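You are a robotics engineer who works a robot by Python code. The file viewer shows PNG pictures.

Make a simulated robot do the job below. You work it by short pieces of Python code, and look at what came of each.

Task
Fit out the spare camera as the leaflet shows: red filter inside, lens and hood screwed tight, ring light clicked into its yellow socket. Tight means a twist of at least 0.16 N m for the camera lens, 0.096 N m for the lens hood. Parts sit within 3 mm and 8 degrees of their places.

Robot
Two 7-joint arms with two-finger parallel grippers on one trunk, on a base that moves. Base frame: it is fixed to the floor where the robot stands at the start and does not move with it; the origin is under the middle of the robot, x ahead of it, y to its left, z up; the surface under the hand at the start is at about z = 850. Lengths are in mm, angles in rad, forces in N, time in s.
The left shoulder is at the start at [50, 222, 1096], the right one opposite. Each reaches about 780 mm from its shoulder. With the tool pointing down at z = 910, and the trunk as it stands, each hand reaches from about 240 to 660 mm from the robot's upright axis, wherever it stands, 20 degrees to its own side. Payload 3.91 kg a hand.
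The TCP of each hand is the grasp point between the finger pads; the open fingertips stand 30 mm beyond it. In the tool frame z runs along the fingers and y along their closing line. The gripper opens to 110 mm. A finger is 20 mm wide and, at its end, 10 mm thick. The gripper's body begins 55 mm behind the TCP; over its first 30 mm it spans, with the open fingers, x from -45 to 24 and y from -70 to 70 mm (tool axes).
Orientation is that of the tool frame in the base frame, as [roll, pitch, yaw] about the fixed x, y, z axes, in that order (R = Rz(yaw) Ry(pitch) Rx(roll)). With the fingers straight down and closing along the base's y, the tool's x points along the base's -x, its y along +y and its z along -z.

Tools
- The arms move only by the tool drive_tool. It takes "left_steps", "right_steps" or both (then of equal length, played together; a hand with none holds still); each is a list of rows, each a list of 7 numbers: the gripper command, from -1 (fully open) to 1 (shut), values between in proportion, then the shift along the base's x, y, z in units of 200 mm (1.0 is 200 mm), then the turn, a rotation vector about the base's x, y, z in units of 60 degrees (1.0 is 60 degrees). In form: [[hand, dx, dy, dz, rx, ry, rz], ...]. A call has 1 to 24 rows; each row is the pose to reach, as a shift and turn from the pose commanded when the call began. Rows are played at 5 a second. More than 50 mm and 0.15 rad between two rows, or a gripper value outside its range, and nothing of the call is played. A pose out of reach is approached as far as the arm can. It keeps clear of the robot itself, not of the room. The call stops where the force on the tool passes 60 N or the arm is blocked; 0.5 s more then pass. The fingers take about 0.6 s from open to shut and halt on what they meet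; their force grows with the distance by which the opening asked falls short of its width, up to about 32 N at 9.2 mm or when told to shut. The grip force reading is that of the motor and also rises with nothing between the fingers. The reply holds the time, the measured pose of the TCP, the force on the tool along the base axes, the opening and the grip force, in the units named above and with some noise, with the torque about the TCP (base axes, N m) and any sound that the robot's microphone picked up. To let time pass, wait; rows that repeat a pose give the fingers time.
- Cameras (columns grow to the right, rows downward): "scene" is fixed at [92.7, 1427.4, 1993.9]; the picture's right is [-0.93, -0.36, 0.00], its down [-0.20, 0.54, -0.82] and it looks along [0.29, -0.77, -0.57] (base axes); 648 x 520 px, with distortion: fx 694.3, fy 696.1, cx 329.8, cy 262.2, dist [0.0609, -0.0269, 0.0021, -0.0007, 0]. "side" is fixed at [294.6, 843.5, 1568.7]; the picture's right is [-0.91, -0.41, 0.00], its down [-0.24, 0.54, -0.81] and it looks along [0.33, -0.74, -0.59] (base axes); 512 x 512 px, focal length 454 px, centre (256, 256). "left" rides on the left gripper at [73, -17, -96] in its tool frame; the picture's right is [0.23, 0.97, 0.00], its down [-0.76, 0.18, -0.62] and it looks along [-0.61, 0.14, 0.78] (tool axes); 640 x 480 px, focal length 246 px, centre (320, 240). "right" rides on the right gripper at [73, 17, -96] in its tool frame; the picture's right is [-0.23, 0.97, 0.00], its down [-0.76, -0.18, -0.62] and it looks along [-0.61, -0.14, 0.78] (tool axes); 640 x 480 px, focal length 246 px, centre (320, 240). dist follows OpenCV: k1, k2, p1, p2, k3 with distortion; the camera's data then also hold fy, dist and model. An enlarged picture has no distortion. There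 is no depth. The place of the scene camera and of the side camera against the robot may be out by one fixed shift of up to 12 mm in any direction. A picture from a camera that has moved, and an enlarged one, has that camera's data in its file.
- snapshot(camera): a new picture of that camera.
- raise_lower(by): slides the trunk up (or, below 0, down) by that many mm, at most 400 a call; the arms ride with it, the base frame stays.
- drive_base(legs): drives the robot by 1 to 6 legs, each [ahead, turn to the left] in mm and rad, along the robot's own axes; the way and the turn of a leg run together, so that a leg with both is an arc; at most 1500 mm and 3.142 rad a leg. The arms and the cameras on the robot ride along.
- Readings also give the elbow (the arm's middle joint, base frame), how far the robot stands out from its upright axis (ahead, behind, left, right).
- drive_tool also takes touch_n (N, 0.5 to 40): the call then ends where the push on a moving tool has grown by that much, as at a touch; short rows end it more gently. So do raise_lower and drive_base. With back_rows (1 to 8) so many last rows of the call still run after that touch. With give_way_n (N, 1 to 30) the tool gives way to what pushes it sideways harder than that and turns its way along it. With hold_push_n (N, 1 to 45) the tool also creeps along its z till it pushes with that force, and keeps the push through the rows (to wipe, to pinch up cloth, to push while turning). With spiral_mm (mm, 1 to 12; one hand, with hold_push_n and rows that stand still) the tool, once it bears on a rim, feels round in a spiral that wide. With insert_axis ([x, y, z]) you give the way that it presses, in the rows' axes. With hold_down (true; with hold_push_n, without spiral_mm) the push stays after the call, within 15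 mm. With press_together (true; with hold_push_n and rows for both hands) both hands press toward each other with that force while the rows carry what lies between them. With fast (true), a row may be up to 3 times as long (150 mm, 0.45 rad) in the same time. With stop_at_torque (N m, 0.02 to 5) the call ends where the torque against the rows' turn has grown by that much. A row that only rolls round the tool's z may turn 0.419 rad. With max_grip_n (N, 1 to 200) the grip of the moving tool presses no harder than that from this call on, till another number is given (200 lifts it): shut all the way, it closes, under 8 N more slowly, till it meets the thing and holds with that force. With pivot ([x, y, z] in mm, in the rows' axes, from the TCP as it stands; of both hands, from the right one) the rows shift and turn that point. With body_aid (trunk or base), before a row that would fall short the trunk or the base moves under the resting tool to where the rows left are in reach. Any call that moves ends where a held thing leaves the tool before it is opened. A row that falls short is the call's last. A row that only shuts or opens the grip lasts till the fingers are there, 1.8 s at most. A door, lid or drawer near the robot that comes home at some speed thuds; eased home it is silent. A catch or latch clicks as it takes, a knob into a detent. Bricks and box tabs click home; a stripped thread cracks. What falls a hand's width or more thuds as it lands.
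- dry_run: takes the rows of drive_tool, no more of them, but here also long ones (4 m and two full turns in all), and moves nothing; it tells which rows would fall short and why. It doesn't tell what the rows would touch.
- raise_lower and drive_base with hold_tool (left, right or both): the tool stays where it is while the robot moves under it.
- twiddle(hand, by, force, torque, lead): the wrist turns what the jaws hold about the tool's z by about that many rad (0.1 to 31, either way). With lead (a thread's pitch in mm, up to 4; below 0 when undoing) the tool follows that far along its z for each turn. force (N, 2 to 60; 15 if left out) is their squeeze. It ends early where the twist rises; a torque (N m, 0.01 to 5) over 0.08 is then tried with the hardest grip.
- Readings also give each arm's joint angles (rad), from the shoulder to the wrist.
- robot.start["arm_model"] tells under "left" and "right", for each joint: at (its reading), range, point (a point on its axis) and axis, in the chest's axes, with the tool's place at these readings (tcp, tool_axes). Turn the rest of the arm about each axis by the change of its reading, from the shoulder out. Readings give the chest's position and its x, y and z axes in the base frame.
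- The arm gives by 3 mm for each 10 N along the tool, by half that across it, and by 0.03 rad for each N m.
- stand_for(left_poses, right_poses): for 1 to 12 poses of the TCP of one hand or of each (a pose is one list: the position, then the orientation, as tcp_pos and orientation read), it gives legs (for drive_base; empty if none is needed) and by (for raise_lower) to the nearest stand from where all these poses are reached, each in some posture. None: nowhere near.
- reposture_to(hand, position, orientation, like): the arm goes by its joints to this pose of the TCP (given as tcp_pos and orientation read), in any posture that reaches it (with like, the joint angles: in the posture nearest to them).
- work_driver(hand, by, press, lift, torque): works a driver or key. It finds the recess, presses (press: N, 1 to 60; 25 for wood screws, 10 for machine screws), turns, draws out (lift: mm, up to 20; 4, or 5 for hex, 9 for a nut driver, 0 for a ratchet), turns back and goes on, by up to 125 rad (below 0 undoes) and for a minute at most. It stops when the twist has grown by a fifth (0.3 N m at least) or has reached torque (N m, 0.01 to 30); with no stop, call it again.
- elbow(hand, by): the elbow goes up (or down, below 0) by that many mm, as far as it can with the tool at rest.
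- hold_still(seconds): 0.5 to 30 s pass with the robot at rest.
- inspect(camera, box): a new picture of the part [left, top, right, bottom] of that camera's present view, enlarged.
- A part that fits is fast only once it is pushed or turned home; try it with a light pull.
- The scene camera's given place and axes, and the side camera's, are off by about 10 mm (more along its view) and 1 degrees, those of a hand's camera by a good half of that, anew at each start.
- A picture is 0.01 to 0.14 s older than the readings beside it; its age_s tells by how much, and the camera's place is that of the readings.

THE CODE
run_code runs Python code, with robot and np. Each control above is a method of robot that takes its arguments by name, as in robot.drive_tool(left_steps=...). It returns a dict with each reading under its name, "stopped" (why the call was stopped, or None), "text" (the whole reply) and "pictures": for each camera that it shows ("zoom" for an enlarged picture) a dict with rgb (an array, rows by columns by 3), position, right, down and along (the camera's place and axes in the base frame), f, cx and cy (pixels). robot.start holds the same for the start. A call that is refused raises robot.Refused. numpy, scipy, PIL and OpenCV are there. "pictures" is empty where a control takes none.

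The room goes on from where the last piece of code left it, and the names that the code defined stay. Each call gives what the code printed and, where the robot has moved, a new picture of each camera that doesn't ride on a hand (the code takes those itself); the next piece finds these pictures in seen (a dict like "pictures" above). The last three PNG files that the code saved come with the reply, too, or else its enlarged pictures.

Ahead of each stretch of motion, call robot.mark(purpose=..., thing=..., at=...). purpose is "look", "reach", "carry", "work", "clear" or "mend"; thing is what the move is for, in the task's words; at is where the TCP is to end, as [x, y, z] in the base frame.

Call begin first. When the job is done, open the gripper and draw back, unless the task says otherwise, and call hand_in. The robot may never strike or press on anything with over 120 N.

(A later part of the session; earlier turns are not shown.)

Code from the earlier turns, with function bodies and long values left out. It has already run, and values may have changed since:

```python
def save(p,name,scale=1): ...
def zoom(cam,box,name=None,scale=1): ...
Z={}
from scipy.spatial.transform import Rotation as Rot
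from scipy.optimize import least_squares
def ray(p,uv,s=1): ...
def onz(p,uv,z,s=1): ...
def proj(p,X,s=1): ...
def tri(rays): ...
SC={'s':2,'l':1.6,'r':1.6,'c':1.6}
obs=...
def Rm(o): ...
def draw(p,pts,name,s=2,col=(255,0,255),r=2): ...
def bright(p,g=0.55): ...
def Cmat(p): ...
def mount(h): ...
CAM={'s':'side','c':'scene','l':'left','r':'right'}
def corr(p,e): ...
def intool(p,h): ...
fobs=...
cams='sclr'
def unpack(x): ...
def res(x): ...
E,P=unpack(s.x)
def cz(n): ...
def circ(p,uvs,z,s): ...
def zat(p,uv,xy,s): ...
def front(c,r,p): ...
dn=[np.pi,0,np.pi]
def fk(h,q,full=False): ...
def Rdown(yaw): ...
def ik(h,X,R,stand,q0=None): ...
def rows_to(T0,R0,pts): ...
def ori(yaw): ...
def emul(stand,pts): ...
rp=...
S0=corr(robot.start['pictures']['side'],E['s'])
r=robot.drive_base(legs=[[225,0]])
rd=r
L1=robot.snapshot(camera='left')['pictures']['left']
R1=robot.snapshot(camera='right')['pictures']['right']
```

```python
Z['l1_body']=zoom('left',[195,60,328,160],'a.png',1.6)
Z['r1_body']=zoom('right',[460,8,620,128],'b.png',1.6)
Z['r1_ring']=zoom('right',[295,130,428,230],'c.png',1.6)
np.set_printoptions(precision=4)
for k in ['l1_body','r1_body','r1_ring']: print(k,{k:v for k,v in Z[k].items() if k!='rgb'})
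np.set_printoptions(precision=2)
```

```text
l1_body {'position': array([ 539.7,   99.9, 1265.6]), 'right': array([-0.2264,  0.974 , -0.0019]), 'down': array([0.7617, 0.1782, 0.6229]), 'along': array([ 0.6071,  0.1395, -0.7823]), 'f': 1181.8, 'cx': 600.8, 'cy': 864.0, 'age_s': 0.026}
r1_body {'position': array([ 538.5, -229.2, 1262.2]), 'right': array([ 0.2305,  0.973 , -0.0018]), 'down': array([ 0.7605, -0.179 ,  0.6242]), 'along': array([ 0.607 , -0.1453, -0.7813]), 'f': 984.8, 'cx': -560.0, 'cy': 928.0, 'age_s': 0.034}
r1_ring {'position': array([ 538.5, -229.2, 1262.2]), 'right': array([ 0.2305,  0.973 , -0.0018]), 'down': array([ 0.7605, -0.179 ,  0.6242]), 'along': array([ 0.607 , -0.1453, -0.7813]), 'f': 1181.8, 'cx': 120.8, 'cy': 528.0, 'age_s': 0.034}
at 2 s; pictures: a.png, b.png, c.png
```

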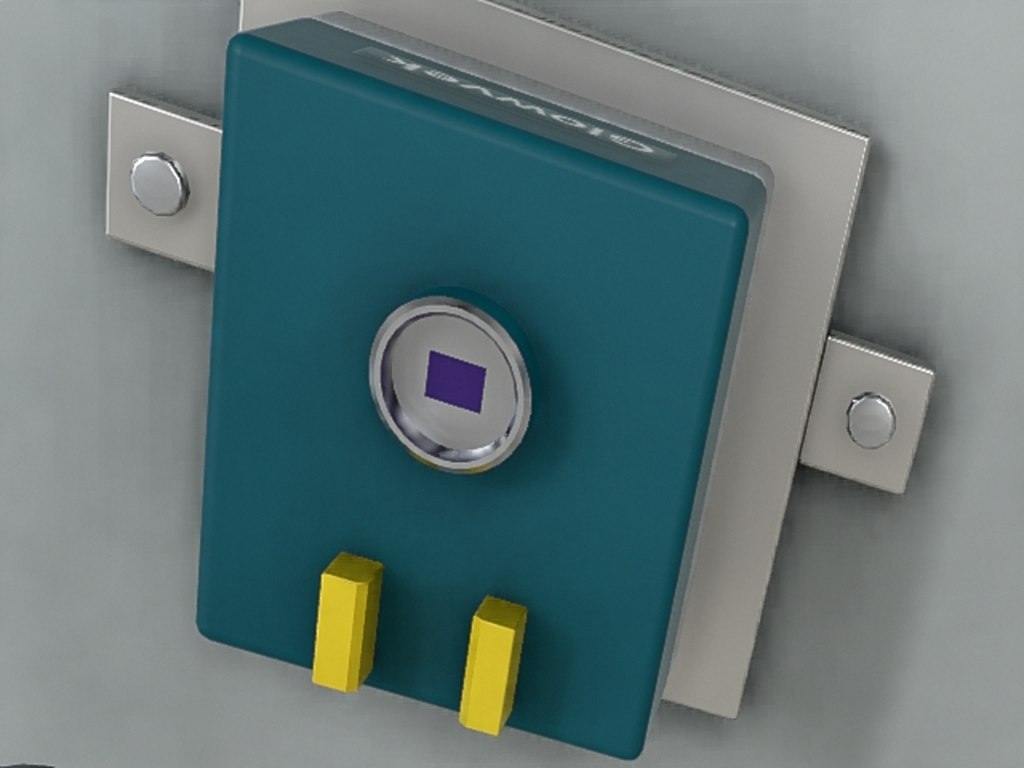

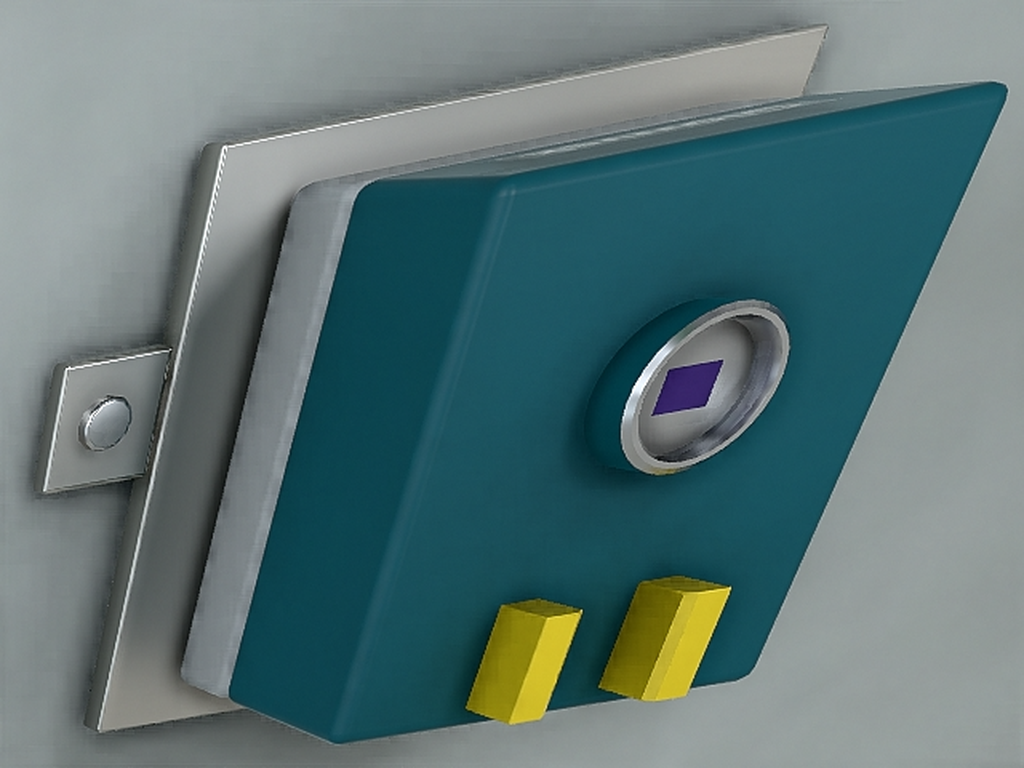

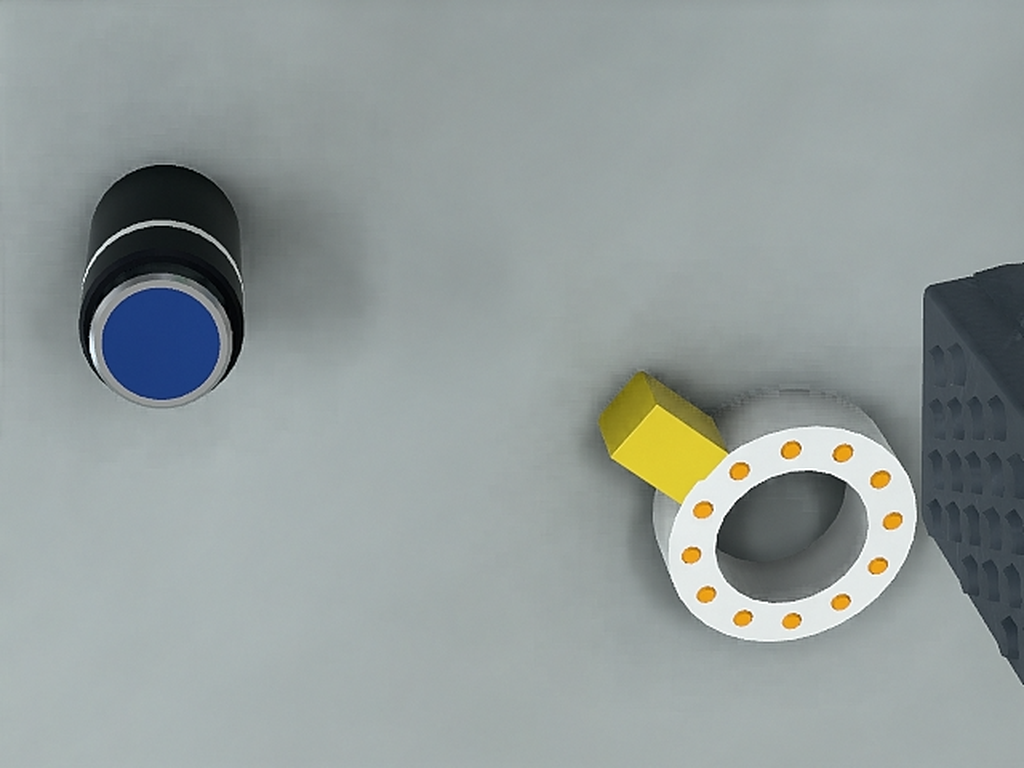

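```python
def add(n,im,uv): obs.setdefault(n,[]); obs[n]=[o for o in obs[n] if o[0]!=im]+[(im,uv)]
add('mount','l1_body',(450,385.5)); add('mount','r1_body',(709,386))
add('plateA','l1_body',(868,139)); add('plateA','r1_body',(827,26)); add('plateB','r1_body',(224,147))
add('boltL','l1_body',(871,421)); add('boltR','l1_body',(157,184)); add('boltR','r1_body',(109,423)); add('boltR','l_body',(290.5,430.5))
add('sens','l1_body',(455.5,381.5)); add('sens','r1_body',(688,387.5)); add('sens','l_body',(434,588)); add('sens','r_body',(490,652.5)); add('sens','s_body',(527,332))
add('lens','r1_ring',(161,344.5)); add('ring','r1_ring',(792,537))
add('earL1','l1_body',(934,372)); add('earL1','s_body',(398,846)); add('earL1','l_body',(681,493))
add('earL2','l1_body',(902,493)); add('earL2','s_body',(294,807)); add('earL2','l_body',(668,539))
add('earR1','l1_body',(110,93)); add('earR1','r1_body',(67,367)); add('earR1','l_body',(269,395))
add('earR2','l1_body',(107,233)); add('earR2','r1_body',(44,493));
add('plateC','l1_body',(736,717)); add('plateC','s_body',(117,654)); 
add('sockL1','l1_body',(516,628)); add('sockL1','r1_body',(731,587))
add('sockL2','l1_body',(497,735)); add('sockL2','r1_body',(686,697))
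add('sockR1','l1_body',(322,573)); add('sockR1','r1_body',(547,617))
add('sockR2','l1_body',(312,683)); add('sockR2','r1_body',(510,724))
add('plug1','r1_ring',(657,405)); add('plug1','s_parts',(452,629)); add('plug2','r1_ring',(613,456)); add('plug2','s_parts',(430,596))
def pkey(im): return (im[0],)+tuple(np.round(Z[im]['position'],1))
extra=[]
def bundle(verbose=True):
    global E,P,N
    names=[n for n in obs if len(obs[n])>1]
    keys=sorted({pkey(im) for n in names for im,_ in obs[n] if im[0] in 'lr'})
    nP=3*len(names)
    def unpack(x):
        return {c:x[6*i:6*i+6] for i,c in enumerate(cams)},{n:x[24+3*i:27+3*i] for i,n in enumerate(names)},{k:x[24+nP+6*i:30+nP+6*i] for i,k in enumerate(keys)}
    ims=sorted({im for n in names for im,_ in obs[n]})
    lab=[]
    def res(x):
        E,P,N=unpack(x); out=[]; lab.clear()
        cc={im:corr(corr(Z[im],N[pkey(im)]) if im[0] in 'lr' else Z[im],E[im[0]]) for im in ims}
        for n in names:
            for im,uv in obs[n]:
                out+=list((proj(cc[im],P[n],SC[im[0]])-uv)/1.5); lab.extend([(n,im)]*2)
        for im,uv,X in fobs:
            out+=list((proj(corr(intool(Z[im],CAM[im[0]]),E[im[0]]),X)-uv)/3); lab.extend([(X,im)]*2)
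        for c in cams:
            out+=list(E[c][:3]/(12 if c in 'sc' else 4))+list(E[c][3:]/(0.015 if c in 'sc' else 0.008))
        for k in keys: out+=list(N[k][:3]/0.8)+list(N[k][3:]/0.002)
        out.append((P['red'][2]-P['blue'][2])/0.3)
        for n in ['plateB','plateC','earL1','earL2','earR1','earR2']: out.append((P['plateA'][2]-P[n][2])/0.4)
        return np.array(out)
    x0=np.concatenate([E[c] for c in cams]+[P[k] if k in P else tri([ray(cz(n),uv,SC[n[0]]) for n,uv in obs[k]])[0] for k in names]+[np.zeros(6)]*len(keys))
    s=least_squares(res,x0,x_scale='jac',max_nfev=8); E,P,N=unpack(s.x)
    if verbose:
        for c in cams: print(c,E[c][:3],np.degrees(E[c][3:]))
        for n in names: print(n,P[n])
        for k in keys: print(np.array(k[1:]),k[0],N[k][:3],N[k][3:]*1000)
    print('rms',np.sqrt(np.mean(s.fun**2)),[(l,round(v,1)) for l,v in zip(lab,s.fun) if abs(v)>1.6])
bundle()
```

```text
s [-3.33 -5.29 -4.54] [ 0.28 -0.5   0.32]
c [ 0.95  9.68 -0.07] [-0.73  0.07  0.5 ]
l [1.97 1.52 6.44] [-0.34  0.27  0.29]
r [ 0.23  2.36 -3.31] [-0.22 -0.23 -0.25]
red [478.07  12.79 859.57]
blue [ 493.15 -230.47  859.57]
hood [ 566.66 -258.12  875.51]
lens [ 693.79 -275.    903.16]
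mount [625.85  39.69 925.69]
plateA [585.95  97.2  852.51]
plateB [578.37 -11.91 852.93]
boltL [631.18 106.77 854.74]
ring [ 791.17 -144.1   866.8 ]
boltR [621.6  -27.78 855.05]
sens [626.21  39.53 921.46]
earL1 [620.22 117.34 851.83]
earL2 [643.17 115.73 852.14]
earR1 [609.66 -36.42 852.22]
earR2 [632.5  -38.28 852.2 ]
plateC [695.06  89.61 852.91]
sockL1 [660.53  53.36 928.7 ]
sockL2 [679.42  51.72 929.51]
sockR1 [658.25  21.17 929.48]
sockR2 [677.1   19.93 929.88]
plug1 [ 749.4  -172.74  866.39]
plug2 [ 759.98 -183.75  866.69]
[ 313.9   99.1 1263.9] l [ 0.05 -0.16  0.22] [0.03 0.99 0.62]
[ 539.7   99.9 1265.6] l [ 0.08 -0.25 -0.2 ] [ 0.3  -0.43 -0.32]
[ 313.2 -228.9 1262.2] r [-0.11  0.15  0.29] [-0.62 -0.95 -0.01]
[ 538.5 -229.2 1262.2] r [ 0.1   0.29 -0.29] [0.41 0.33 0.66]
rms 0.5118034266103303 [(('earL1', 's_body'), np.float64(-1.7))]
at 2 s; pictures: none, as the robot has not moved
```

```python
from scipy.spatial.transform import Slerp
CMD={'left':[np.array([612.,117.3,1168.6]),Rdown(0.002),110.],'right':[np.array([611.3,-245.8,1165.8]),Rdown(-0.001),110.]}
def G(w): return float(np.clip(1-2*w/110,-1,1))
def plan(h,way,R=None,w=None,step=42,n=None,wspan=(0,1),rspan=(0,1),rnd=2):
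    T0,R0,w0=CMD[h]; R=R0 if R is None else R; w=w0 if w is None else w
    pts=np.array([T0]+[np.array(x,float) for x in way])
    for _ in range(rnd):
        if len(pts)>2:
            new=[pts[0]]
            for i in range(1,len(pts)-1):
                for j in (i-1,i+1):
                    d=pts[j]-pts[i]; L=np.linalg.norm(d); new.append(pts[i]+d*min(0.3,25/max(L,1e-6)))
            pts=np.array(new+[pts[-1]])
    sl=np.r_[0,np.cumsum(np.linalg.norm(np.diff(pts,axis=0),axis=1))]
    rv=Rot.from_matrix(R@R0.T).as_rotvec()
    if n is None: n=int(max(1,np.ceil(1.15*sl[-1]/step),np.ceil(1.15*np.linalg.norm(rv)/0.145/(rspan[1]-rspan[0]))))
    out=[]
    for i in range(1,n+1):
        u=i/n; u=0.75*u+0.25*(3*u*u-2*u**3)
        X=np.array([np.interp(u*sl[-1],sl,pts[:,k]) for k in range(3)])
        ur=np.clip((u-rspan[0])/(rspan[1]-rspan[0]),0,1); uw=np.clip((u-wspan[0])/(wspan[1]-wspan[0]),0,1)
        out.append((G(w0+(w-w0)*uw),X,Rot.from_rotvec(rv*ur).as_matrix()@R0))
    return out
def show(r,hs):
    print('t',r['t'],'stopped:',r['stopped'])
    for h in hs:
        print(h,'tcp',r[h+'_tcp_pos'],'ori',r[h+'_orientation'],'F',r[h+'_wrist_force'],'M',r[h+'_wrist_torque'],'gap',r[h+'_finger_gap'],'grip',r[h+'_grasp_force'],'q',r[h+'_joint angles'],'cmd',CMD[h][0])
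    known=set(robot.start.keys())
    for line in r['text'].split('\n'):
        if line.split(':')[0] not in known: print('  >',line)
    print('chest',r['chest position'])
def play(left=None,right=None,**kw):
    global rd
    d={h:p for h,p in (('left',left),('right',right)) if p}
    rd=robot.drive_tool(**{h+'_steps':[[float(v) for v in row] for row in rows_to(CMD[h][0],CMD[h][1],p)] for h,p in d.items()},**kw)
    for h,p in d.items(): CMD[h]=[np.array(p[-1][1],float),p[-1][2],(1-p[-1][0])*55]
    show(rd,d); return rd
robot.mark(purpose='reach',thing='red filter',at=[478,13,915])
play(left=plan('left',[[484,17,960],[478,12.8,915]],R=Rdown(0),w=44))
p=robot.snapshot(camera='left')['pictures']['left']; save(p,'a.png',1.6)
Z['l2']=zoom('left',[235,100,395,220],'b.png',1.6)
print({k:v for k,v in Z['l2'].items() if k!='rgb'})
```

```text
t 4.3 stopped: None
left tcp [477.3, 12.9, 915.6] ori [-3.138, 0.002, -3.139] F [0.7, 0.2, -0.4] M [0.0, 0.0, 0.01] gap 43.9 grip 0.0 q [1.892, 0.262, -1.787, 2.244, -1.405, 1.278, -1.215] cmd [478.   12.8 915. ]
  > left joints allow a turn about the tool's z of: [1.745, -5.411]
chest [226.0, 0.4, 1096.0]
{'position': array([ 406.5,   -4.8, 1010.4]), 'right': array([-0.23,  0.97, -0.  ]), 'down': array([0.76, 0.18, 0.62]), 'along': array([ 0.61,  0.14, -0.78]), 'f': 984.8, 'cx': 340.0, 'cy': 560.0, 'age_s': 0.04}
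at 4 s; pictures: scene, side, a.png, b.png
```

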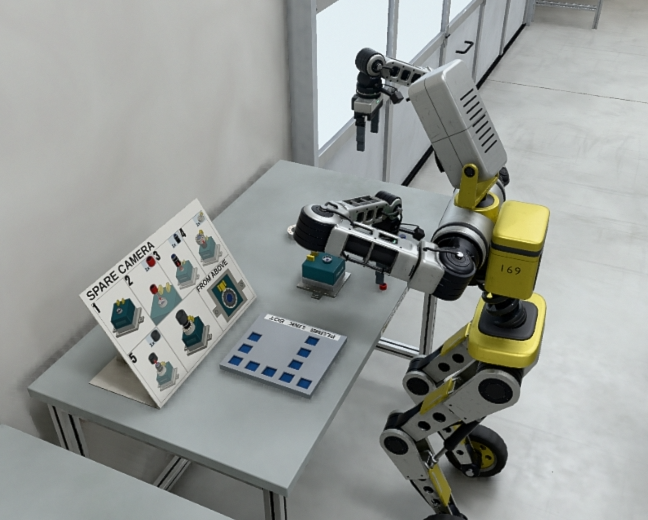

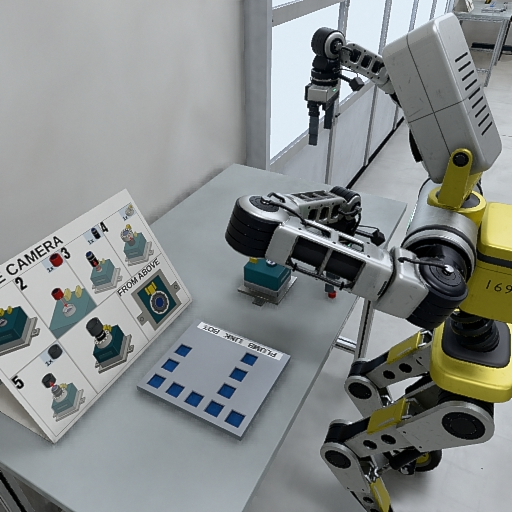

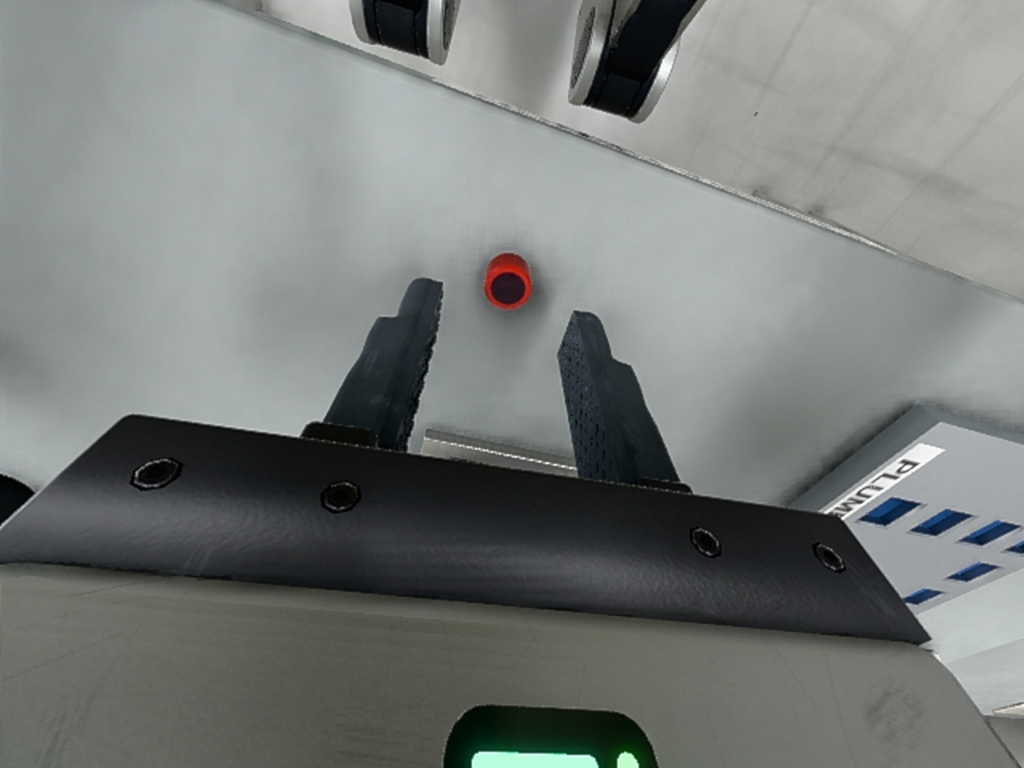

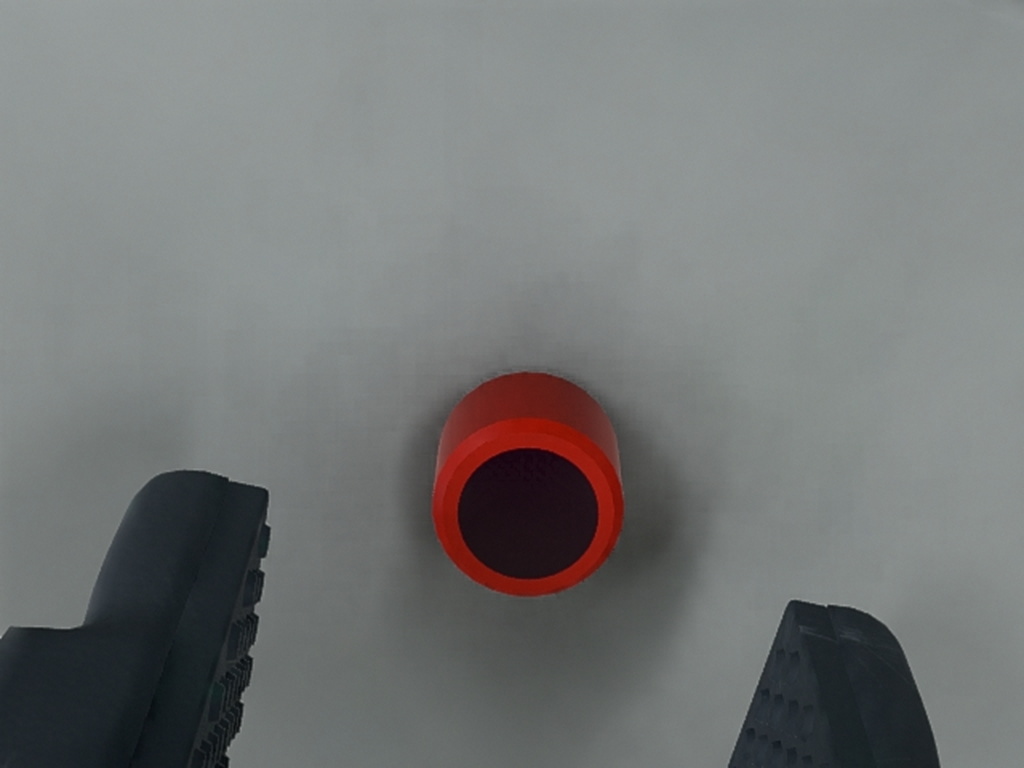

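```python
Z['l2b']=zoom('left',[235,170,395,290],'b.png',1.6)
add('red','l2',(528,513))
fobs+= [('l2',(269/1.6,488/1.6),(10,-22,30)),('l2',(790/1.6,598/1.6),(10,22,30))]
print(proj(corr(intool(Z['l2'],'left'),E['l']),[[10,-22,30],[10,22,30]],1.6),proj(cz('l2'),P['red'],1.6))
print(proj(corr(intool(Z['l2b'],'left'),E['l']),[[-10,22,30]],1.6),proj(cz('l2b'),P['plateB'],1.6))
```

```text
[[276.19 487.44]
 [786.08 594.99]] [526.71 506.76]
[[717.83 333.46]] [194.37 653.09]
at 4 s; pictures: b.png
```

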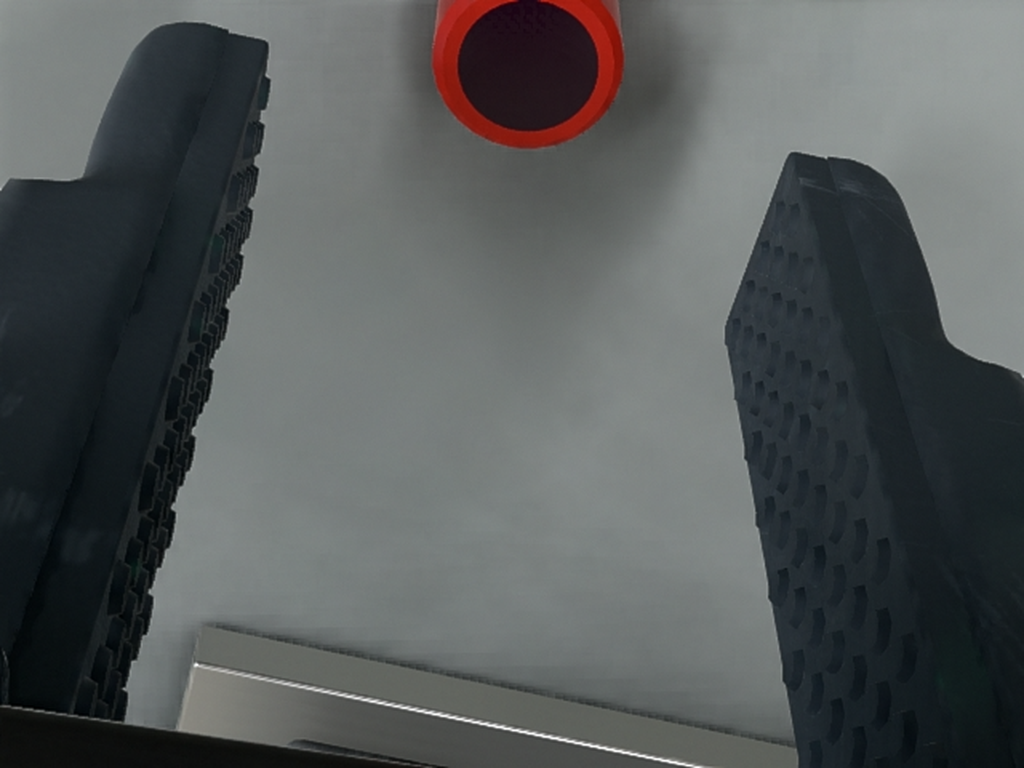

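```python
add('plateB','l2b',(194,663))
fobs+=[('l2b',(724/1.6,330/1.6),(-10,22,30))]
fobs=[(im,uv,(X[0],X[1]+0.6*np.sign(X[1]),X[2])) for im,uv,X in fobs]
bundle()
def czn(n):
    p=Z[n]
    if n[0] in 'lr' and pkey(n) in N: p=corr(p,N[pkey(n)])
    return corr(p,E[n[0]])
def ct(n): return corr(intool(Z[n],CAM[n[0]]),E[n[0]])
def toolpose(n,noise=False):
    p=Z[n]
    if noise: p=corr(p,N[pkey(n)])
    t,C=mount(CAM[n[0]]); R=Cmat(p)@C.T; return p['position']-R@t,R
print(toolpose('l2'),toolpose('l2',True)[0])
p=czn('l2'); print(circ(p,[(432,512),(624,512),(528,419),(528,596)],P['red'][2]-0.8,1.6), zat(p,(528,372),front(P['red'],9.2,p),1.6))
```

```text
s [-2.34 -6.73 -3.61] [ 0.29 -0.49  0.31]
c [1.67 8.19 2.33] [-0.72  0.08  0.49]
l [2.02 1.89 5.02] [-0.28  0.26  0.3 ]
r [ 0.16  2.64 -4.88] [-0.21 -0.2  -0.25]
red [477.12  12.68 862.02]
blue [ 492.19 -230.08  862.04]
hood [ 565.51 -257.63  877.99]
lens [ 692.32 -274.41  905.62]
mount [624.62  39.57 928.02]
plateA [584.77  96.95 855.05]
plateB [577.24 -11.92 855.52]
boltL [629.91 106.45 857.23]
ring [ 789.46 -143.81  869.32]
boltR [620.34 -27.76 857.55]
sens [624.97  39.41 923.8 ]
earL1 [618.98 117.   854.35]
earL2 [641.87 115.4  854.66]
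earR1 [608.43 -36.38 854.74]
earR2 [631.21 -38.23 854.73]
plateC [693.61  89.34 855.43]
sockL1 [659.22  53.21 931.02]
sockL2 [678.07  51.57 931.81]
sockR1 [656.96  21.1  931.76]
sockR2 [675.76  19.85 932.15]
plug1 [ 747.8  -172.39  868.92]
plug2 [ 758.35 -183.37  869.22]
[ 313.9   99.1 1263.9] l [0.02 0.07 0.13] [-0.64  0.86  0.41]
[ 406.5   -4.8 1010.4] l [-0.05 -0.3   0.35] [0.72 0.01 0.28]
[ 539.7   99.9 1265.6] l [ 0.05 -0.24 -0.39] [ 0.3  -0.46 -0.43]
[ 313.2 -228.9 1262.2] r [-0.05  0.25  0.32] [-0.95 -0.81 -0.  ]
[ 538.5 -229.2 1262.2] r [ 0.17  0.2  -0.42] [0.66 0.41 0.74]
rms 0.47573185240275495 [(('earL1', 's_body'), np.float64(-1.8))]
(array([479.61,  12.06, 914.46]), array([[-1., -0.,  0.],
       [-0.,  1., -0.],
       [-0., -0., -1.]])) [479.54  11.99 913.95]
(array([477.23,  12.71,   9.48]), np.float64(0.06416835147186362)) [468.16  10.57 848.73]
at 4 s; pictures: none, as the robot has not moved
```

```python
X=CMD['left'][0]+[-2.1,0.6,-29]
robot.mark(purpose='reach',thing='red filter',at=list(X))
pl=plan('left',[X],w=32,n=2); R=pl[-1][2]
pl+=[(1.0,X,R)]
play(left=pl,max_grip_n=20)
Z['l3']=zoom('left',[250,150,383,250],'b.png',1.6)
print(toolpose('l3'))
```

```text
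t 5.8 stopped: None
left tcp [476.1, 12.5, 885.1] ori [-3.137, 0.003, -3.139] F [-0.3, -1.2, -0.5] M [-0.01, 0.01, -0.04] gap 17.9 grip 14.4 q [1.834, 0.236, -1.855, 2.243, -1.504, 1.237, -1.178] cmd [475.9  13.4 886. ]
  > left joints allow a turn about the tool's z of: [1.745, -4.189]
chest [226.1, 0.5, 1096.0]
(array([476.5 ,  12.05, 884.  ]), array([[-1., -0.,  0.],
       [-0.,  1., -0.],
       [-0., -0., -1.]]))
at 6 s; pictures: scene, side, b.png
```

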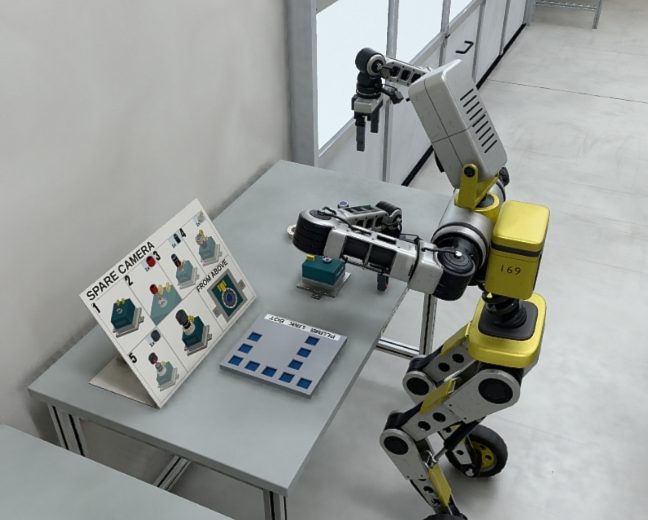

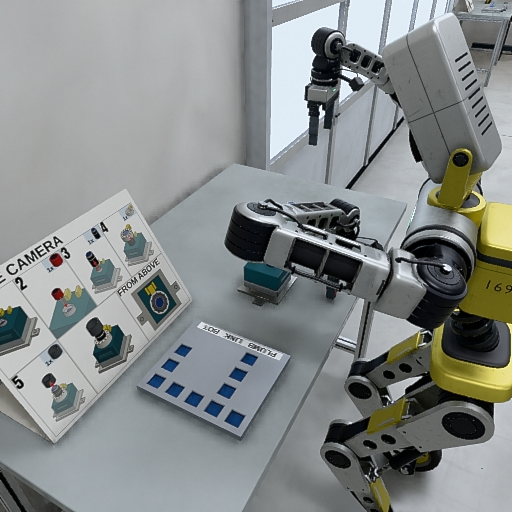

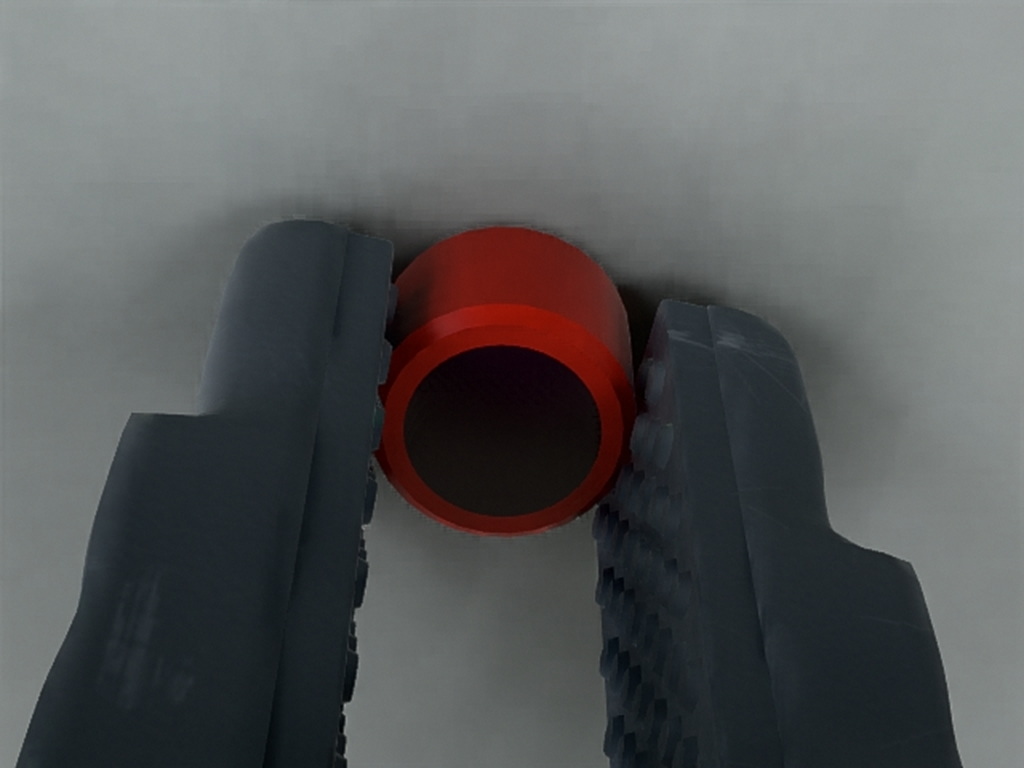

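```python
print('disc',circ(czn('l2'),[(458,513),(598.5,513),(528,448),(528,578.5)],P['red'][2],1.6))
for z in (22,23,24): print(z,circ(ct('l3'),[(403.5,430),(600,431),(502,345),(501,516.5)],z,1.6))
X=np.array([623.5,40,995])
robot.mark(purpose='carry',thing='red filter',at=list(X))
play(left=plan('left',[[480,14,945],[545,26,1000],X]))
Z['l4']=zoom('left',[240,125,400,245],'b.png',1.6)
p=robot.snapshot(camera='left')['pictures']['left']; save(p,'a.png',1.6)
Z['r4']=zoom('right',[500,0,640,105],'c.png',1.6)
print(toolpose('l4'))
```

```text
disc (array([477.3 ,  12.75,   6.94]), np.float64(0.00871108511217411))
22 (array([ 1.01, -0.04,  6.95]), np.float64(0.032388715434888304))
23 (array([0.42, 0.08, 7.01]), np.float64(0.03266974328565997))
24 (array([-0.17,  0.2 ,  7.07]), np.float64(0.03295077310043837))
t 7.6 stopped: None
left tcp [623.2, 40.7, 995.3] ori [-3.137, 0.003, -3.139] F [-0.4, -0.3, -0.3] M [0.0, 0.03, -0.01] gap 17.8 grip 18.9 q [1.936, 0.393, -1.705, 1.772, -1.241, 1.511, -1.792] cmd [623.5  40.  995. ]
  > left joints allow a turn about the tool's z of: [1.222, -5.411]
chest [226.1, 0.5, 1096.0]
(array([623.73,  39.09, 995.37]), array([[-1., -0.,  0.],
       [-0.,  1., -0.],
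       [-0., -0., -1.]]))
at 8 s; pictures: scene, side, b.png, a.png, c.png
```

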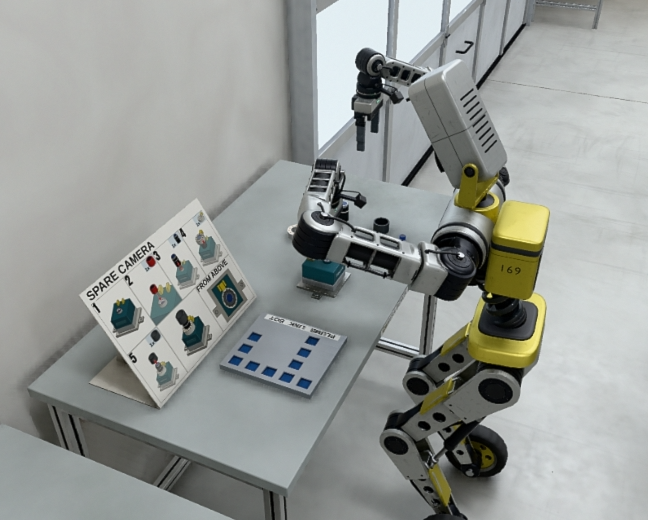

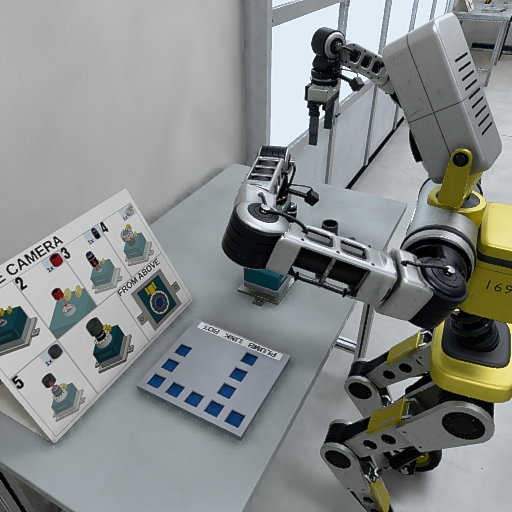

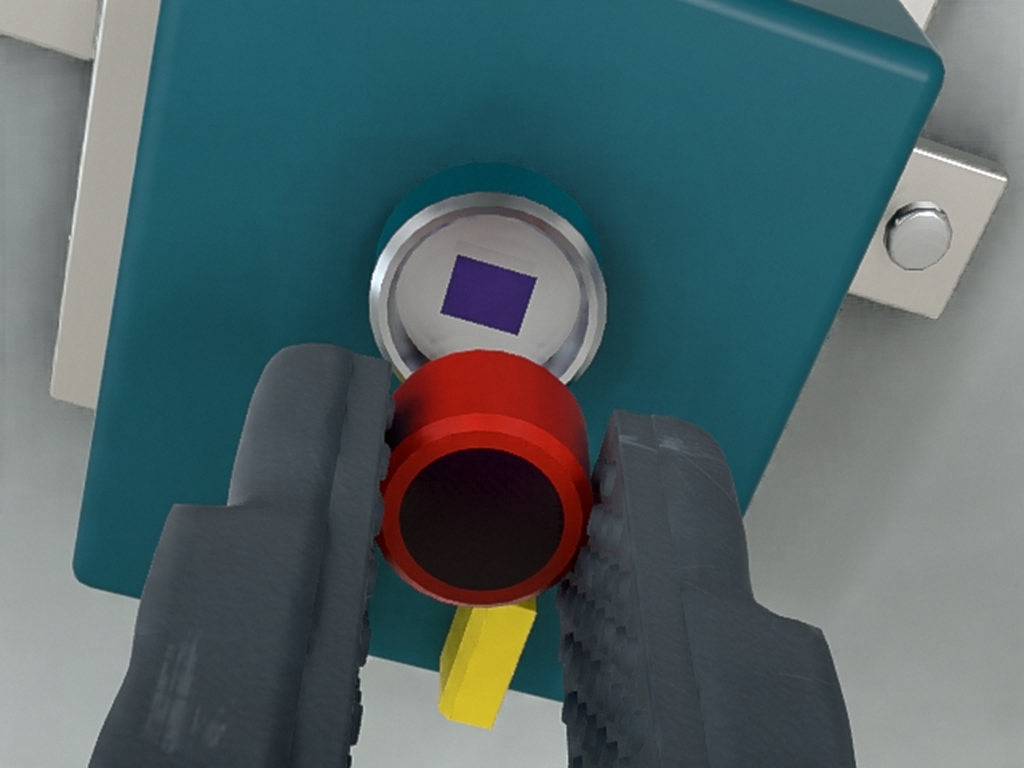

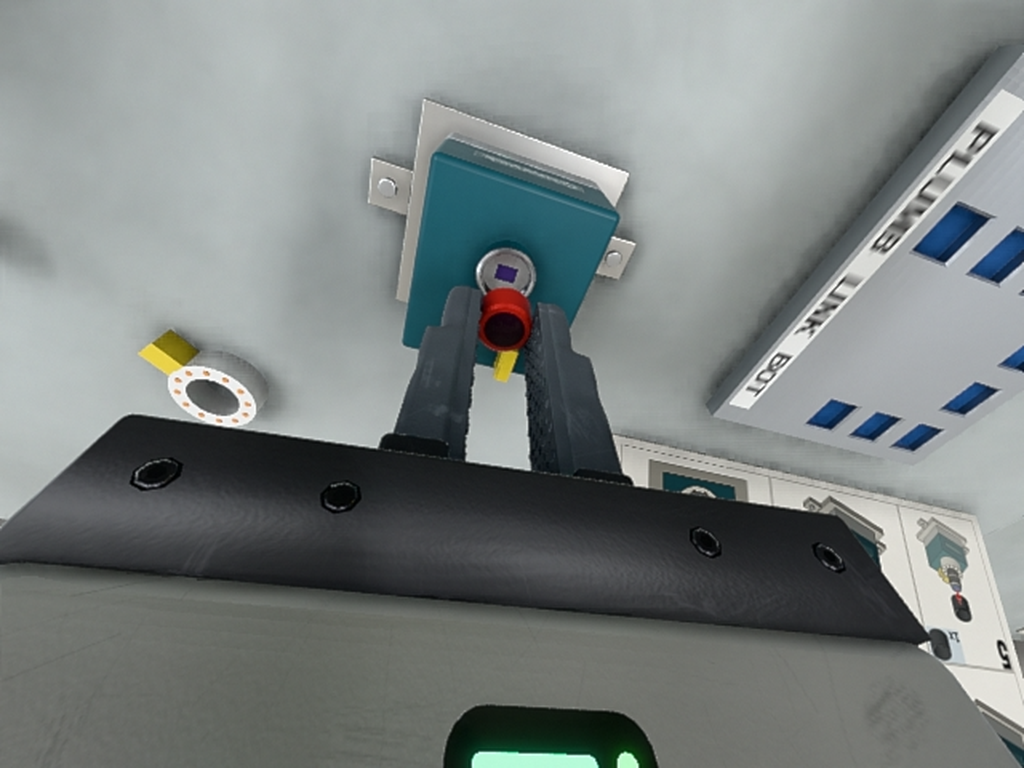

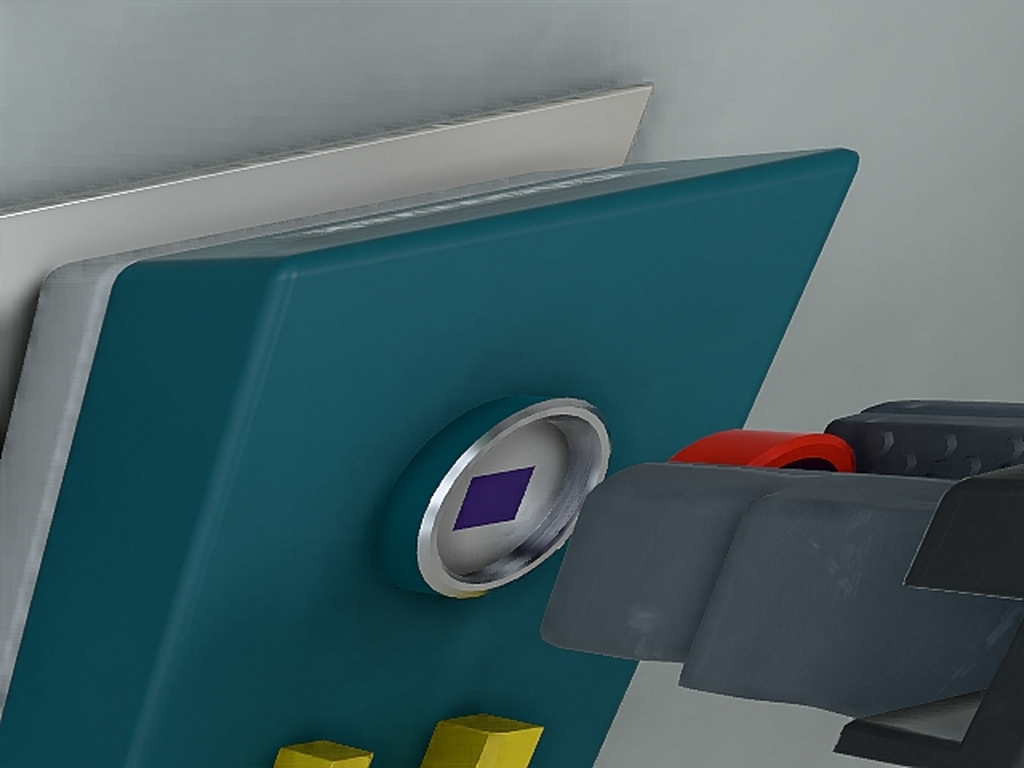

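```python
add('sens','l4',(488.3,295.3)); add('boltL','l4',(917,238)); add('earL1','l4',(1005,179)); add('earL2','l4',(935,318)); add('sockL2','l4',(490,729))
add('plateD','l4',(51,398)); add('plateD','r1_body',(100,732))
bundle(False)
for c in 'lr': print(c,E[c][:3],np.degrees(E[c][3:]))
print(P['mount'],P['sens'],P['red'],P['plateA'],toolpose('l4',True))
p=czn('l4')
print('outer',circ(p,[(369,300),(607,305),(488,192),(400,379),(568,385)],P['mount'][2]-1,1.6))
print('inner',circ(p,[(387,305),(590,305),(488,207.5)],P['mount'][2],1.6))
T,R=toolpose('l4',True)
for z in (21.5,22,23):
    c,e=circ(ct('l4'),[(400,519),(564,520),(482,448),(481,591)],z,1.6); print(z,c,e,T+R@[c[0],c[1],z])
def ringpts(c,r,z,n=48): return [[c[0]+r*np.cos(a),c[1]+r*np.sin(a),z] for a in np.linspace(0,2*np.pi,n,endpoint=False)]
c,e=circ(ct('l4'),[(400,519),(564,520),(482,448),(481,591)],22,1.6); F=T+R@[c[0],c[1],22]
q=dict(czn('r1_body')); q.update({k:Z['r4'][k] for k in ('rgb','f','cx','cy')})
pts=ringpts(F,9.5,F[2]-1)+ringpts(F,9.5,F[2]-12)+ringpts(P['mount'],13,P['mount'][2]-1)
draw(q,pts,'a.png',1.6,(0,255,0),1); draw(p,pts,'b.png',1.6,(0,255,0),1)
```

```text
rms 0.4781391616434469 [(('earL1', 's_body'), np.float64(-1.9))]
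l [1.81 1.95 5.03] [-0.26  0.33  0.33]
r [ 0.18  2.62 -4.88] [-0.22 -0.21 -0.26]
[624.58  39.69 927.66] [624.9   39.56 923.41] [477.    12.73 861.62] [584.68  97.09 854.57] (array([624.06,  39.1 , 995.88]), array([[-1., -0.,  0.],
       [-0.,  1., -0.],
       [-0., -0., -1.]]))
outer (array([624.98,  39.58,  12.84]), np.float64(0.13427246071495702))
inner (array([624.39,  39.57,  10.94]), np.float64(8.331113576787175e-13))
21.5 [ 1.26 -0.04  6.93] 0.028782652484941273 [622.9   39.   974.37]
22 [0.97 0.02 6.96] 0.028908035152928946 [623.2   39.06 973.87]
23 [0.38 0.14 7.02] 0.02915880338987442 [623.79  39.19 972.88]
at 8 s; pictures: a.png, b.png
```

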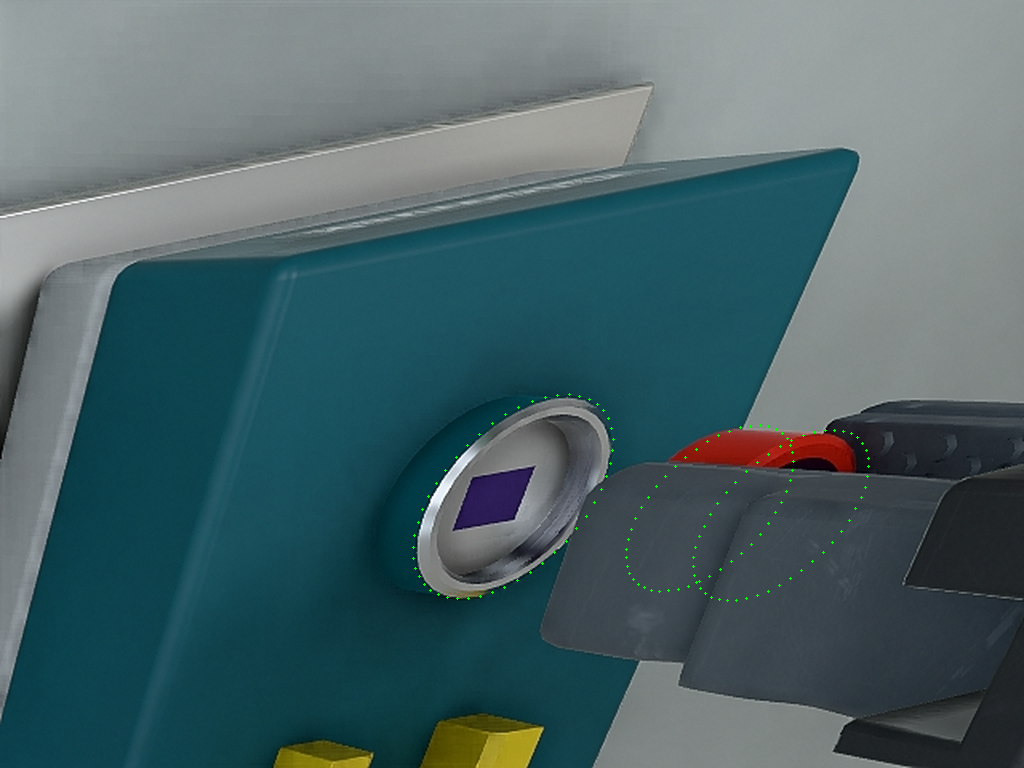

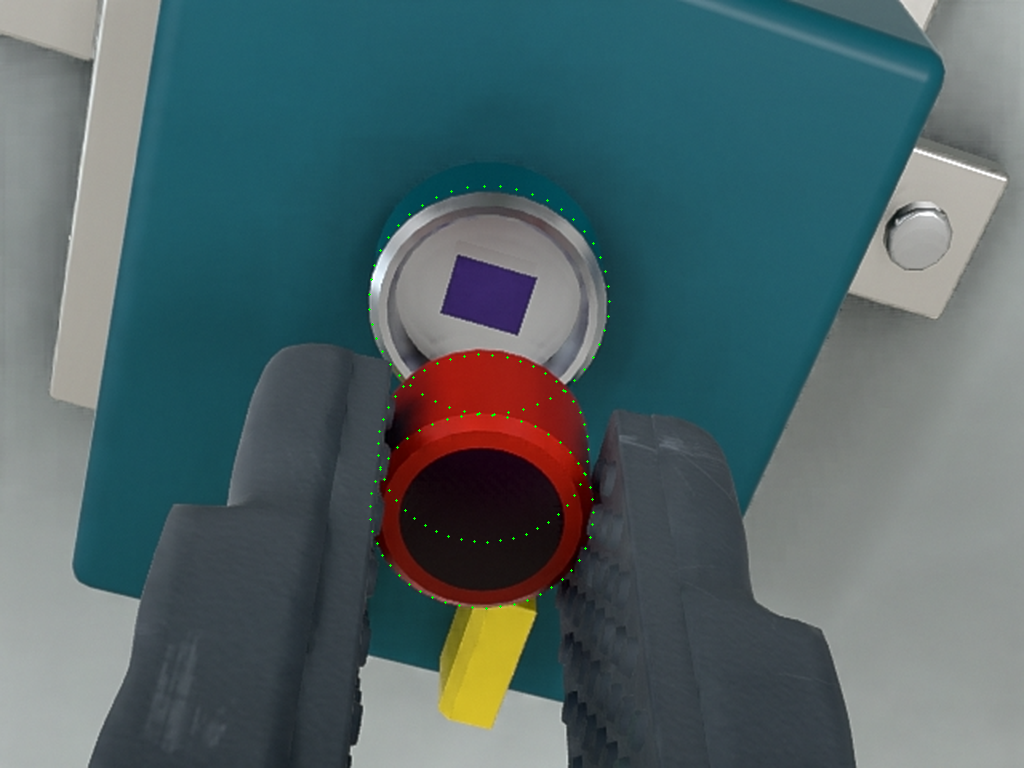

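```python
X=CMD['left'][0]+[1.1,0.45,-39]
robot.mark(purpose='carry',thing='red filter',at=list(X+[0,0,2]))
R=CMD['left'][1]
pl=[(1.0,X+[0,0,dz],R) for dz in (24,12,8,5,2.5,0)]
play(left=pl,touch_n=4)
Z['l5']=zoom('left',[240,125,400,245],'b.png',1.6)
Z['r5']=zoom('right',[500,0,640,105],'c.png',1.6)
print(toolpose('l5'))
```

```text
t 10.1 stopped: stopped in row 6 (left hand): the force on the tool changed by as much as was asked; the commanded pose now lies on the row's line, as far along as the tool got
left tcp [624.3, 40.2, 960.2] ori [-3.137, 0.003, -3.139] F [-1.0, 1.3, 0.4] M [0.02, -0.01, -0.04] gap 17.8 grip 19.3 q [1.874, 0.393, -1.744, 1.796, -1.311, 1.456, -1.775] cmd [624.6   40.45 956.  ]
  > left joints allow a turn about the tool's z of: [1.222, -5.236]
  > stopped in row 6 (left hand): the force on the tool changed by as much as was asked; the commanded pose now lies on the row's line, as far along as the tool got
chest [226.1, 0.5, 1095.9]
(array([625.06,  40.88, 959.9 ]), array([[-1., -0.,  0.],
       [-0.,  1., -0.],
       [-0., -0., -1.]]))
at 10 s; pictures: scene, side, b.png, c.png
```

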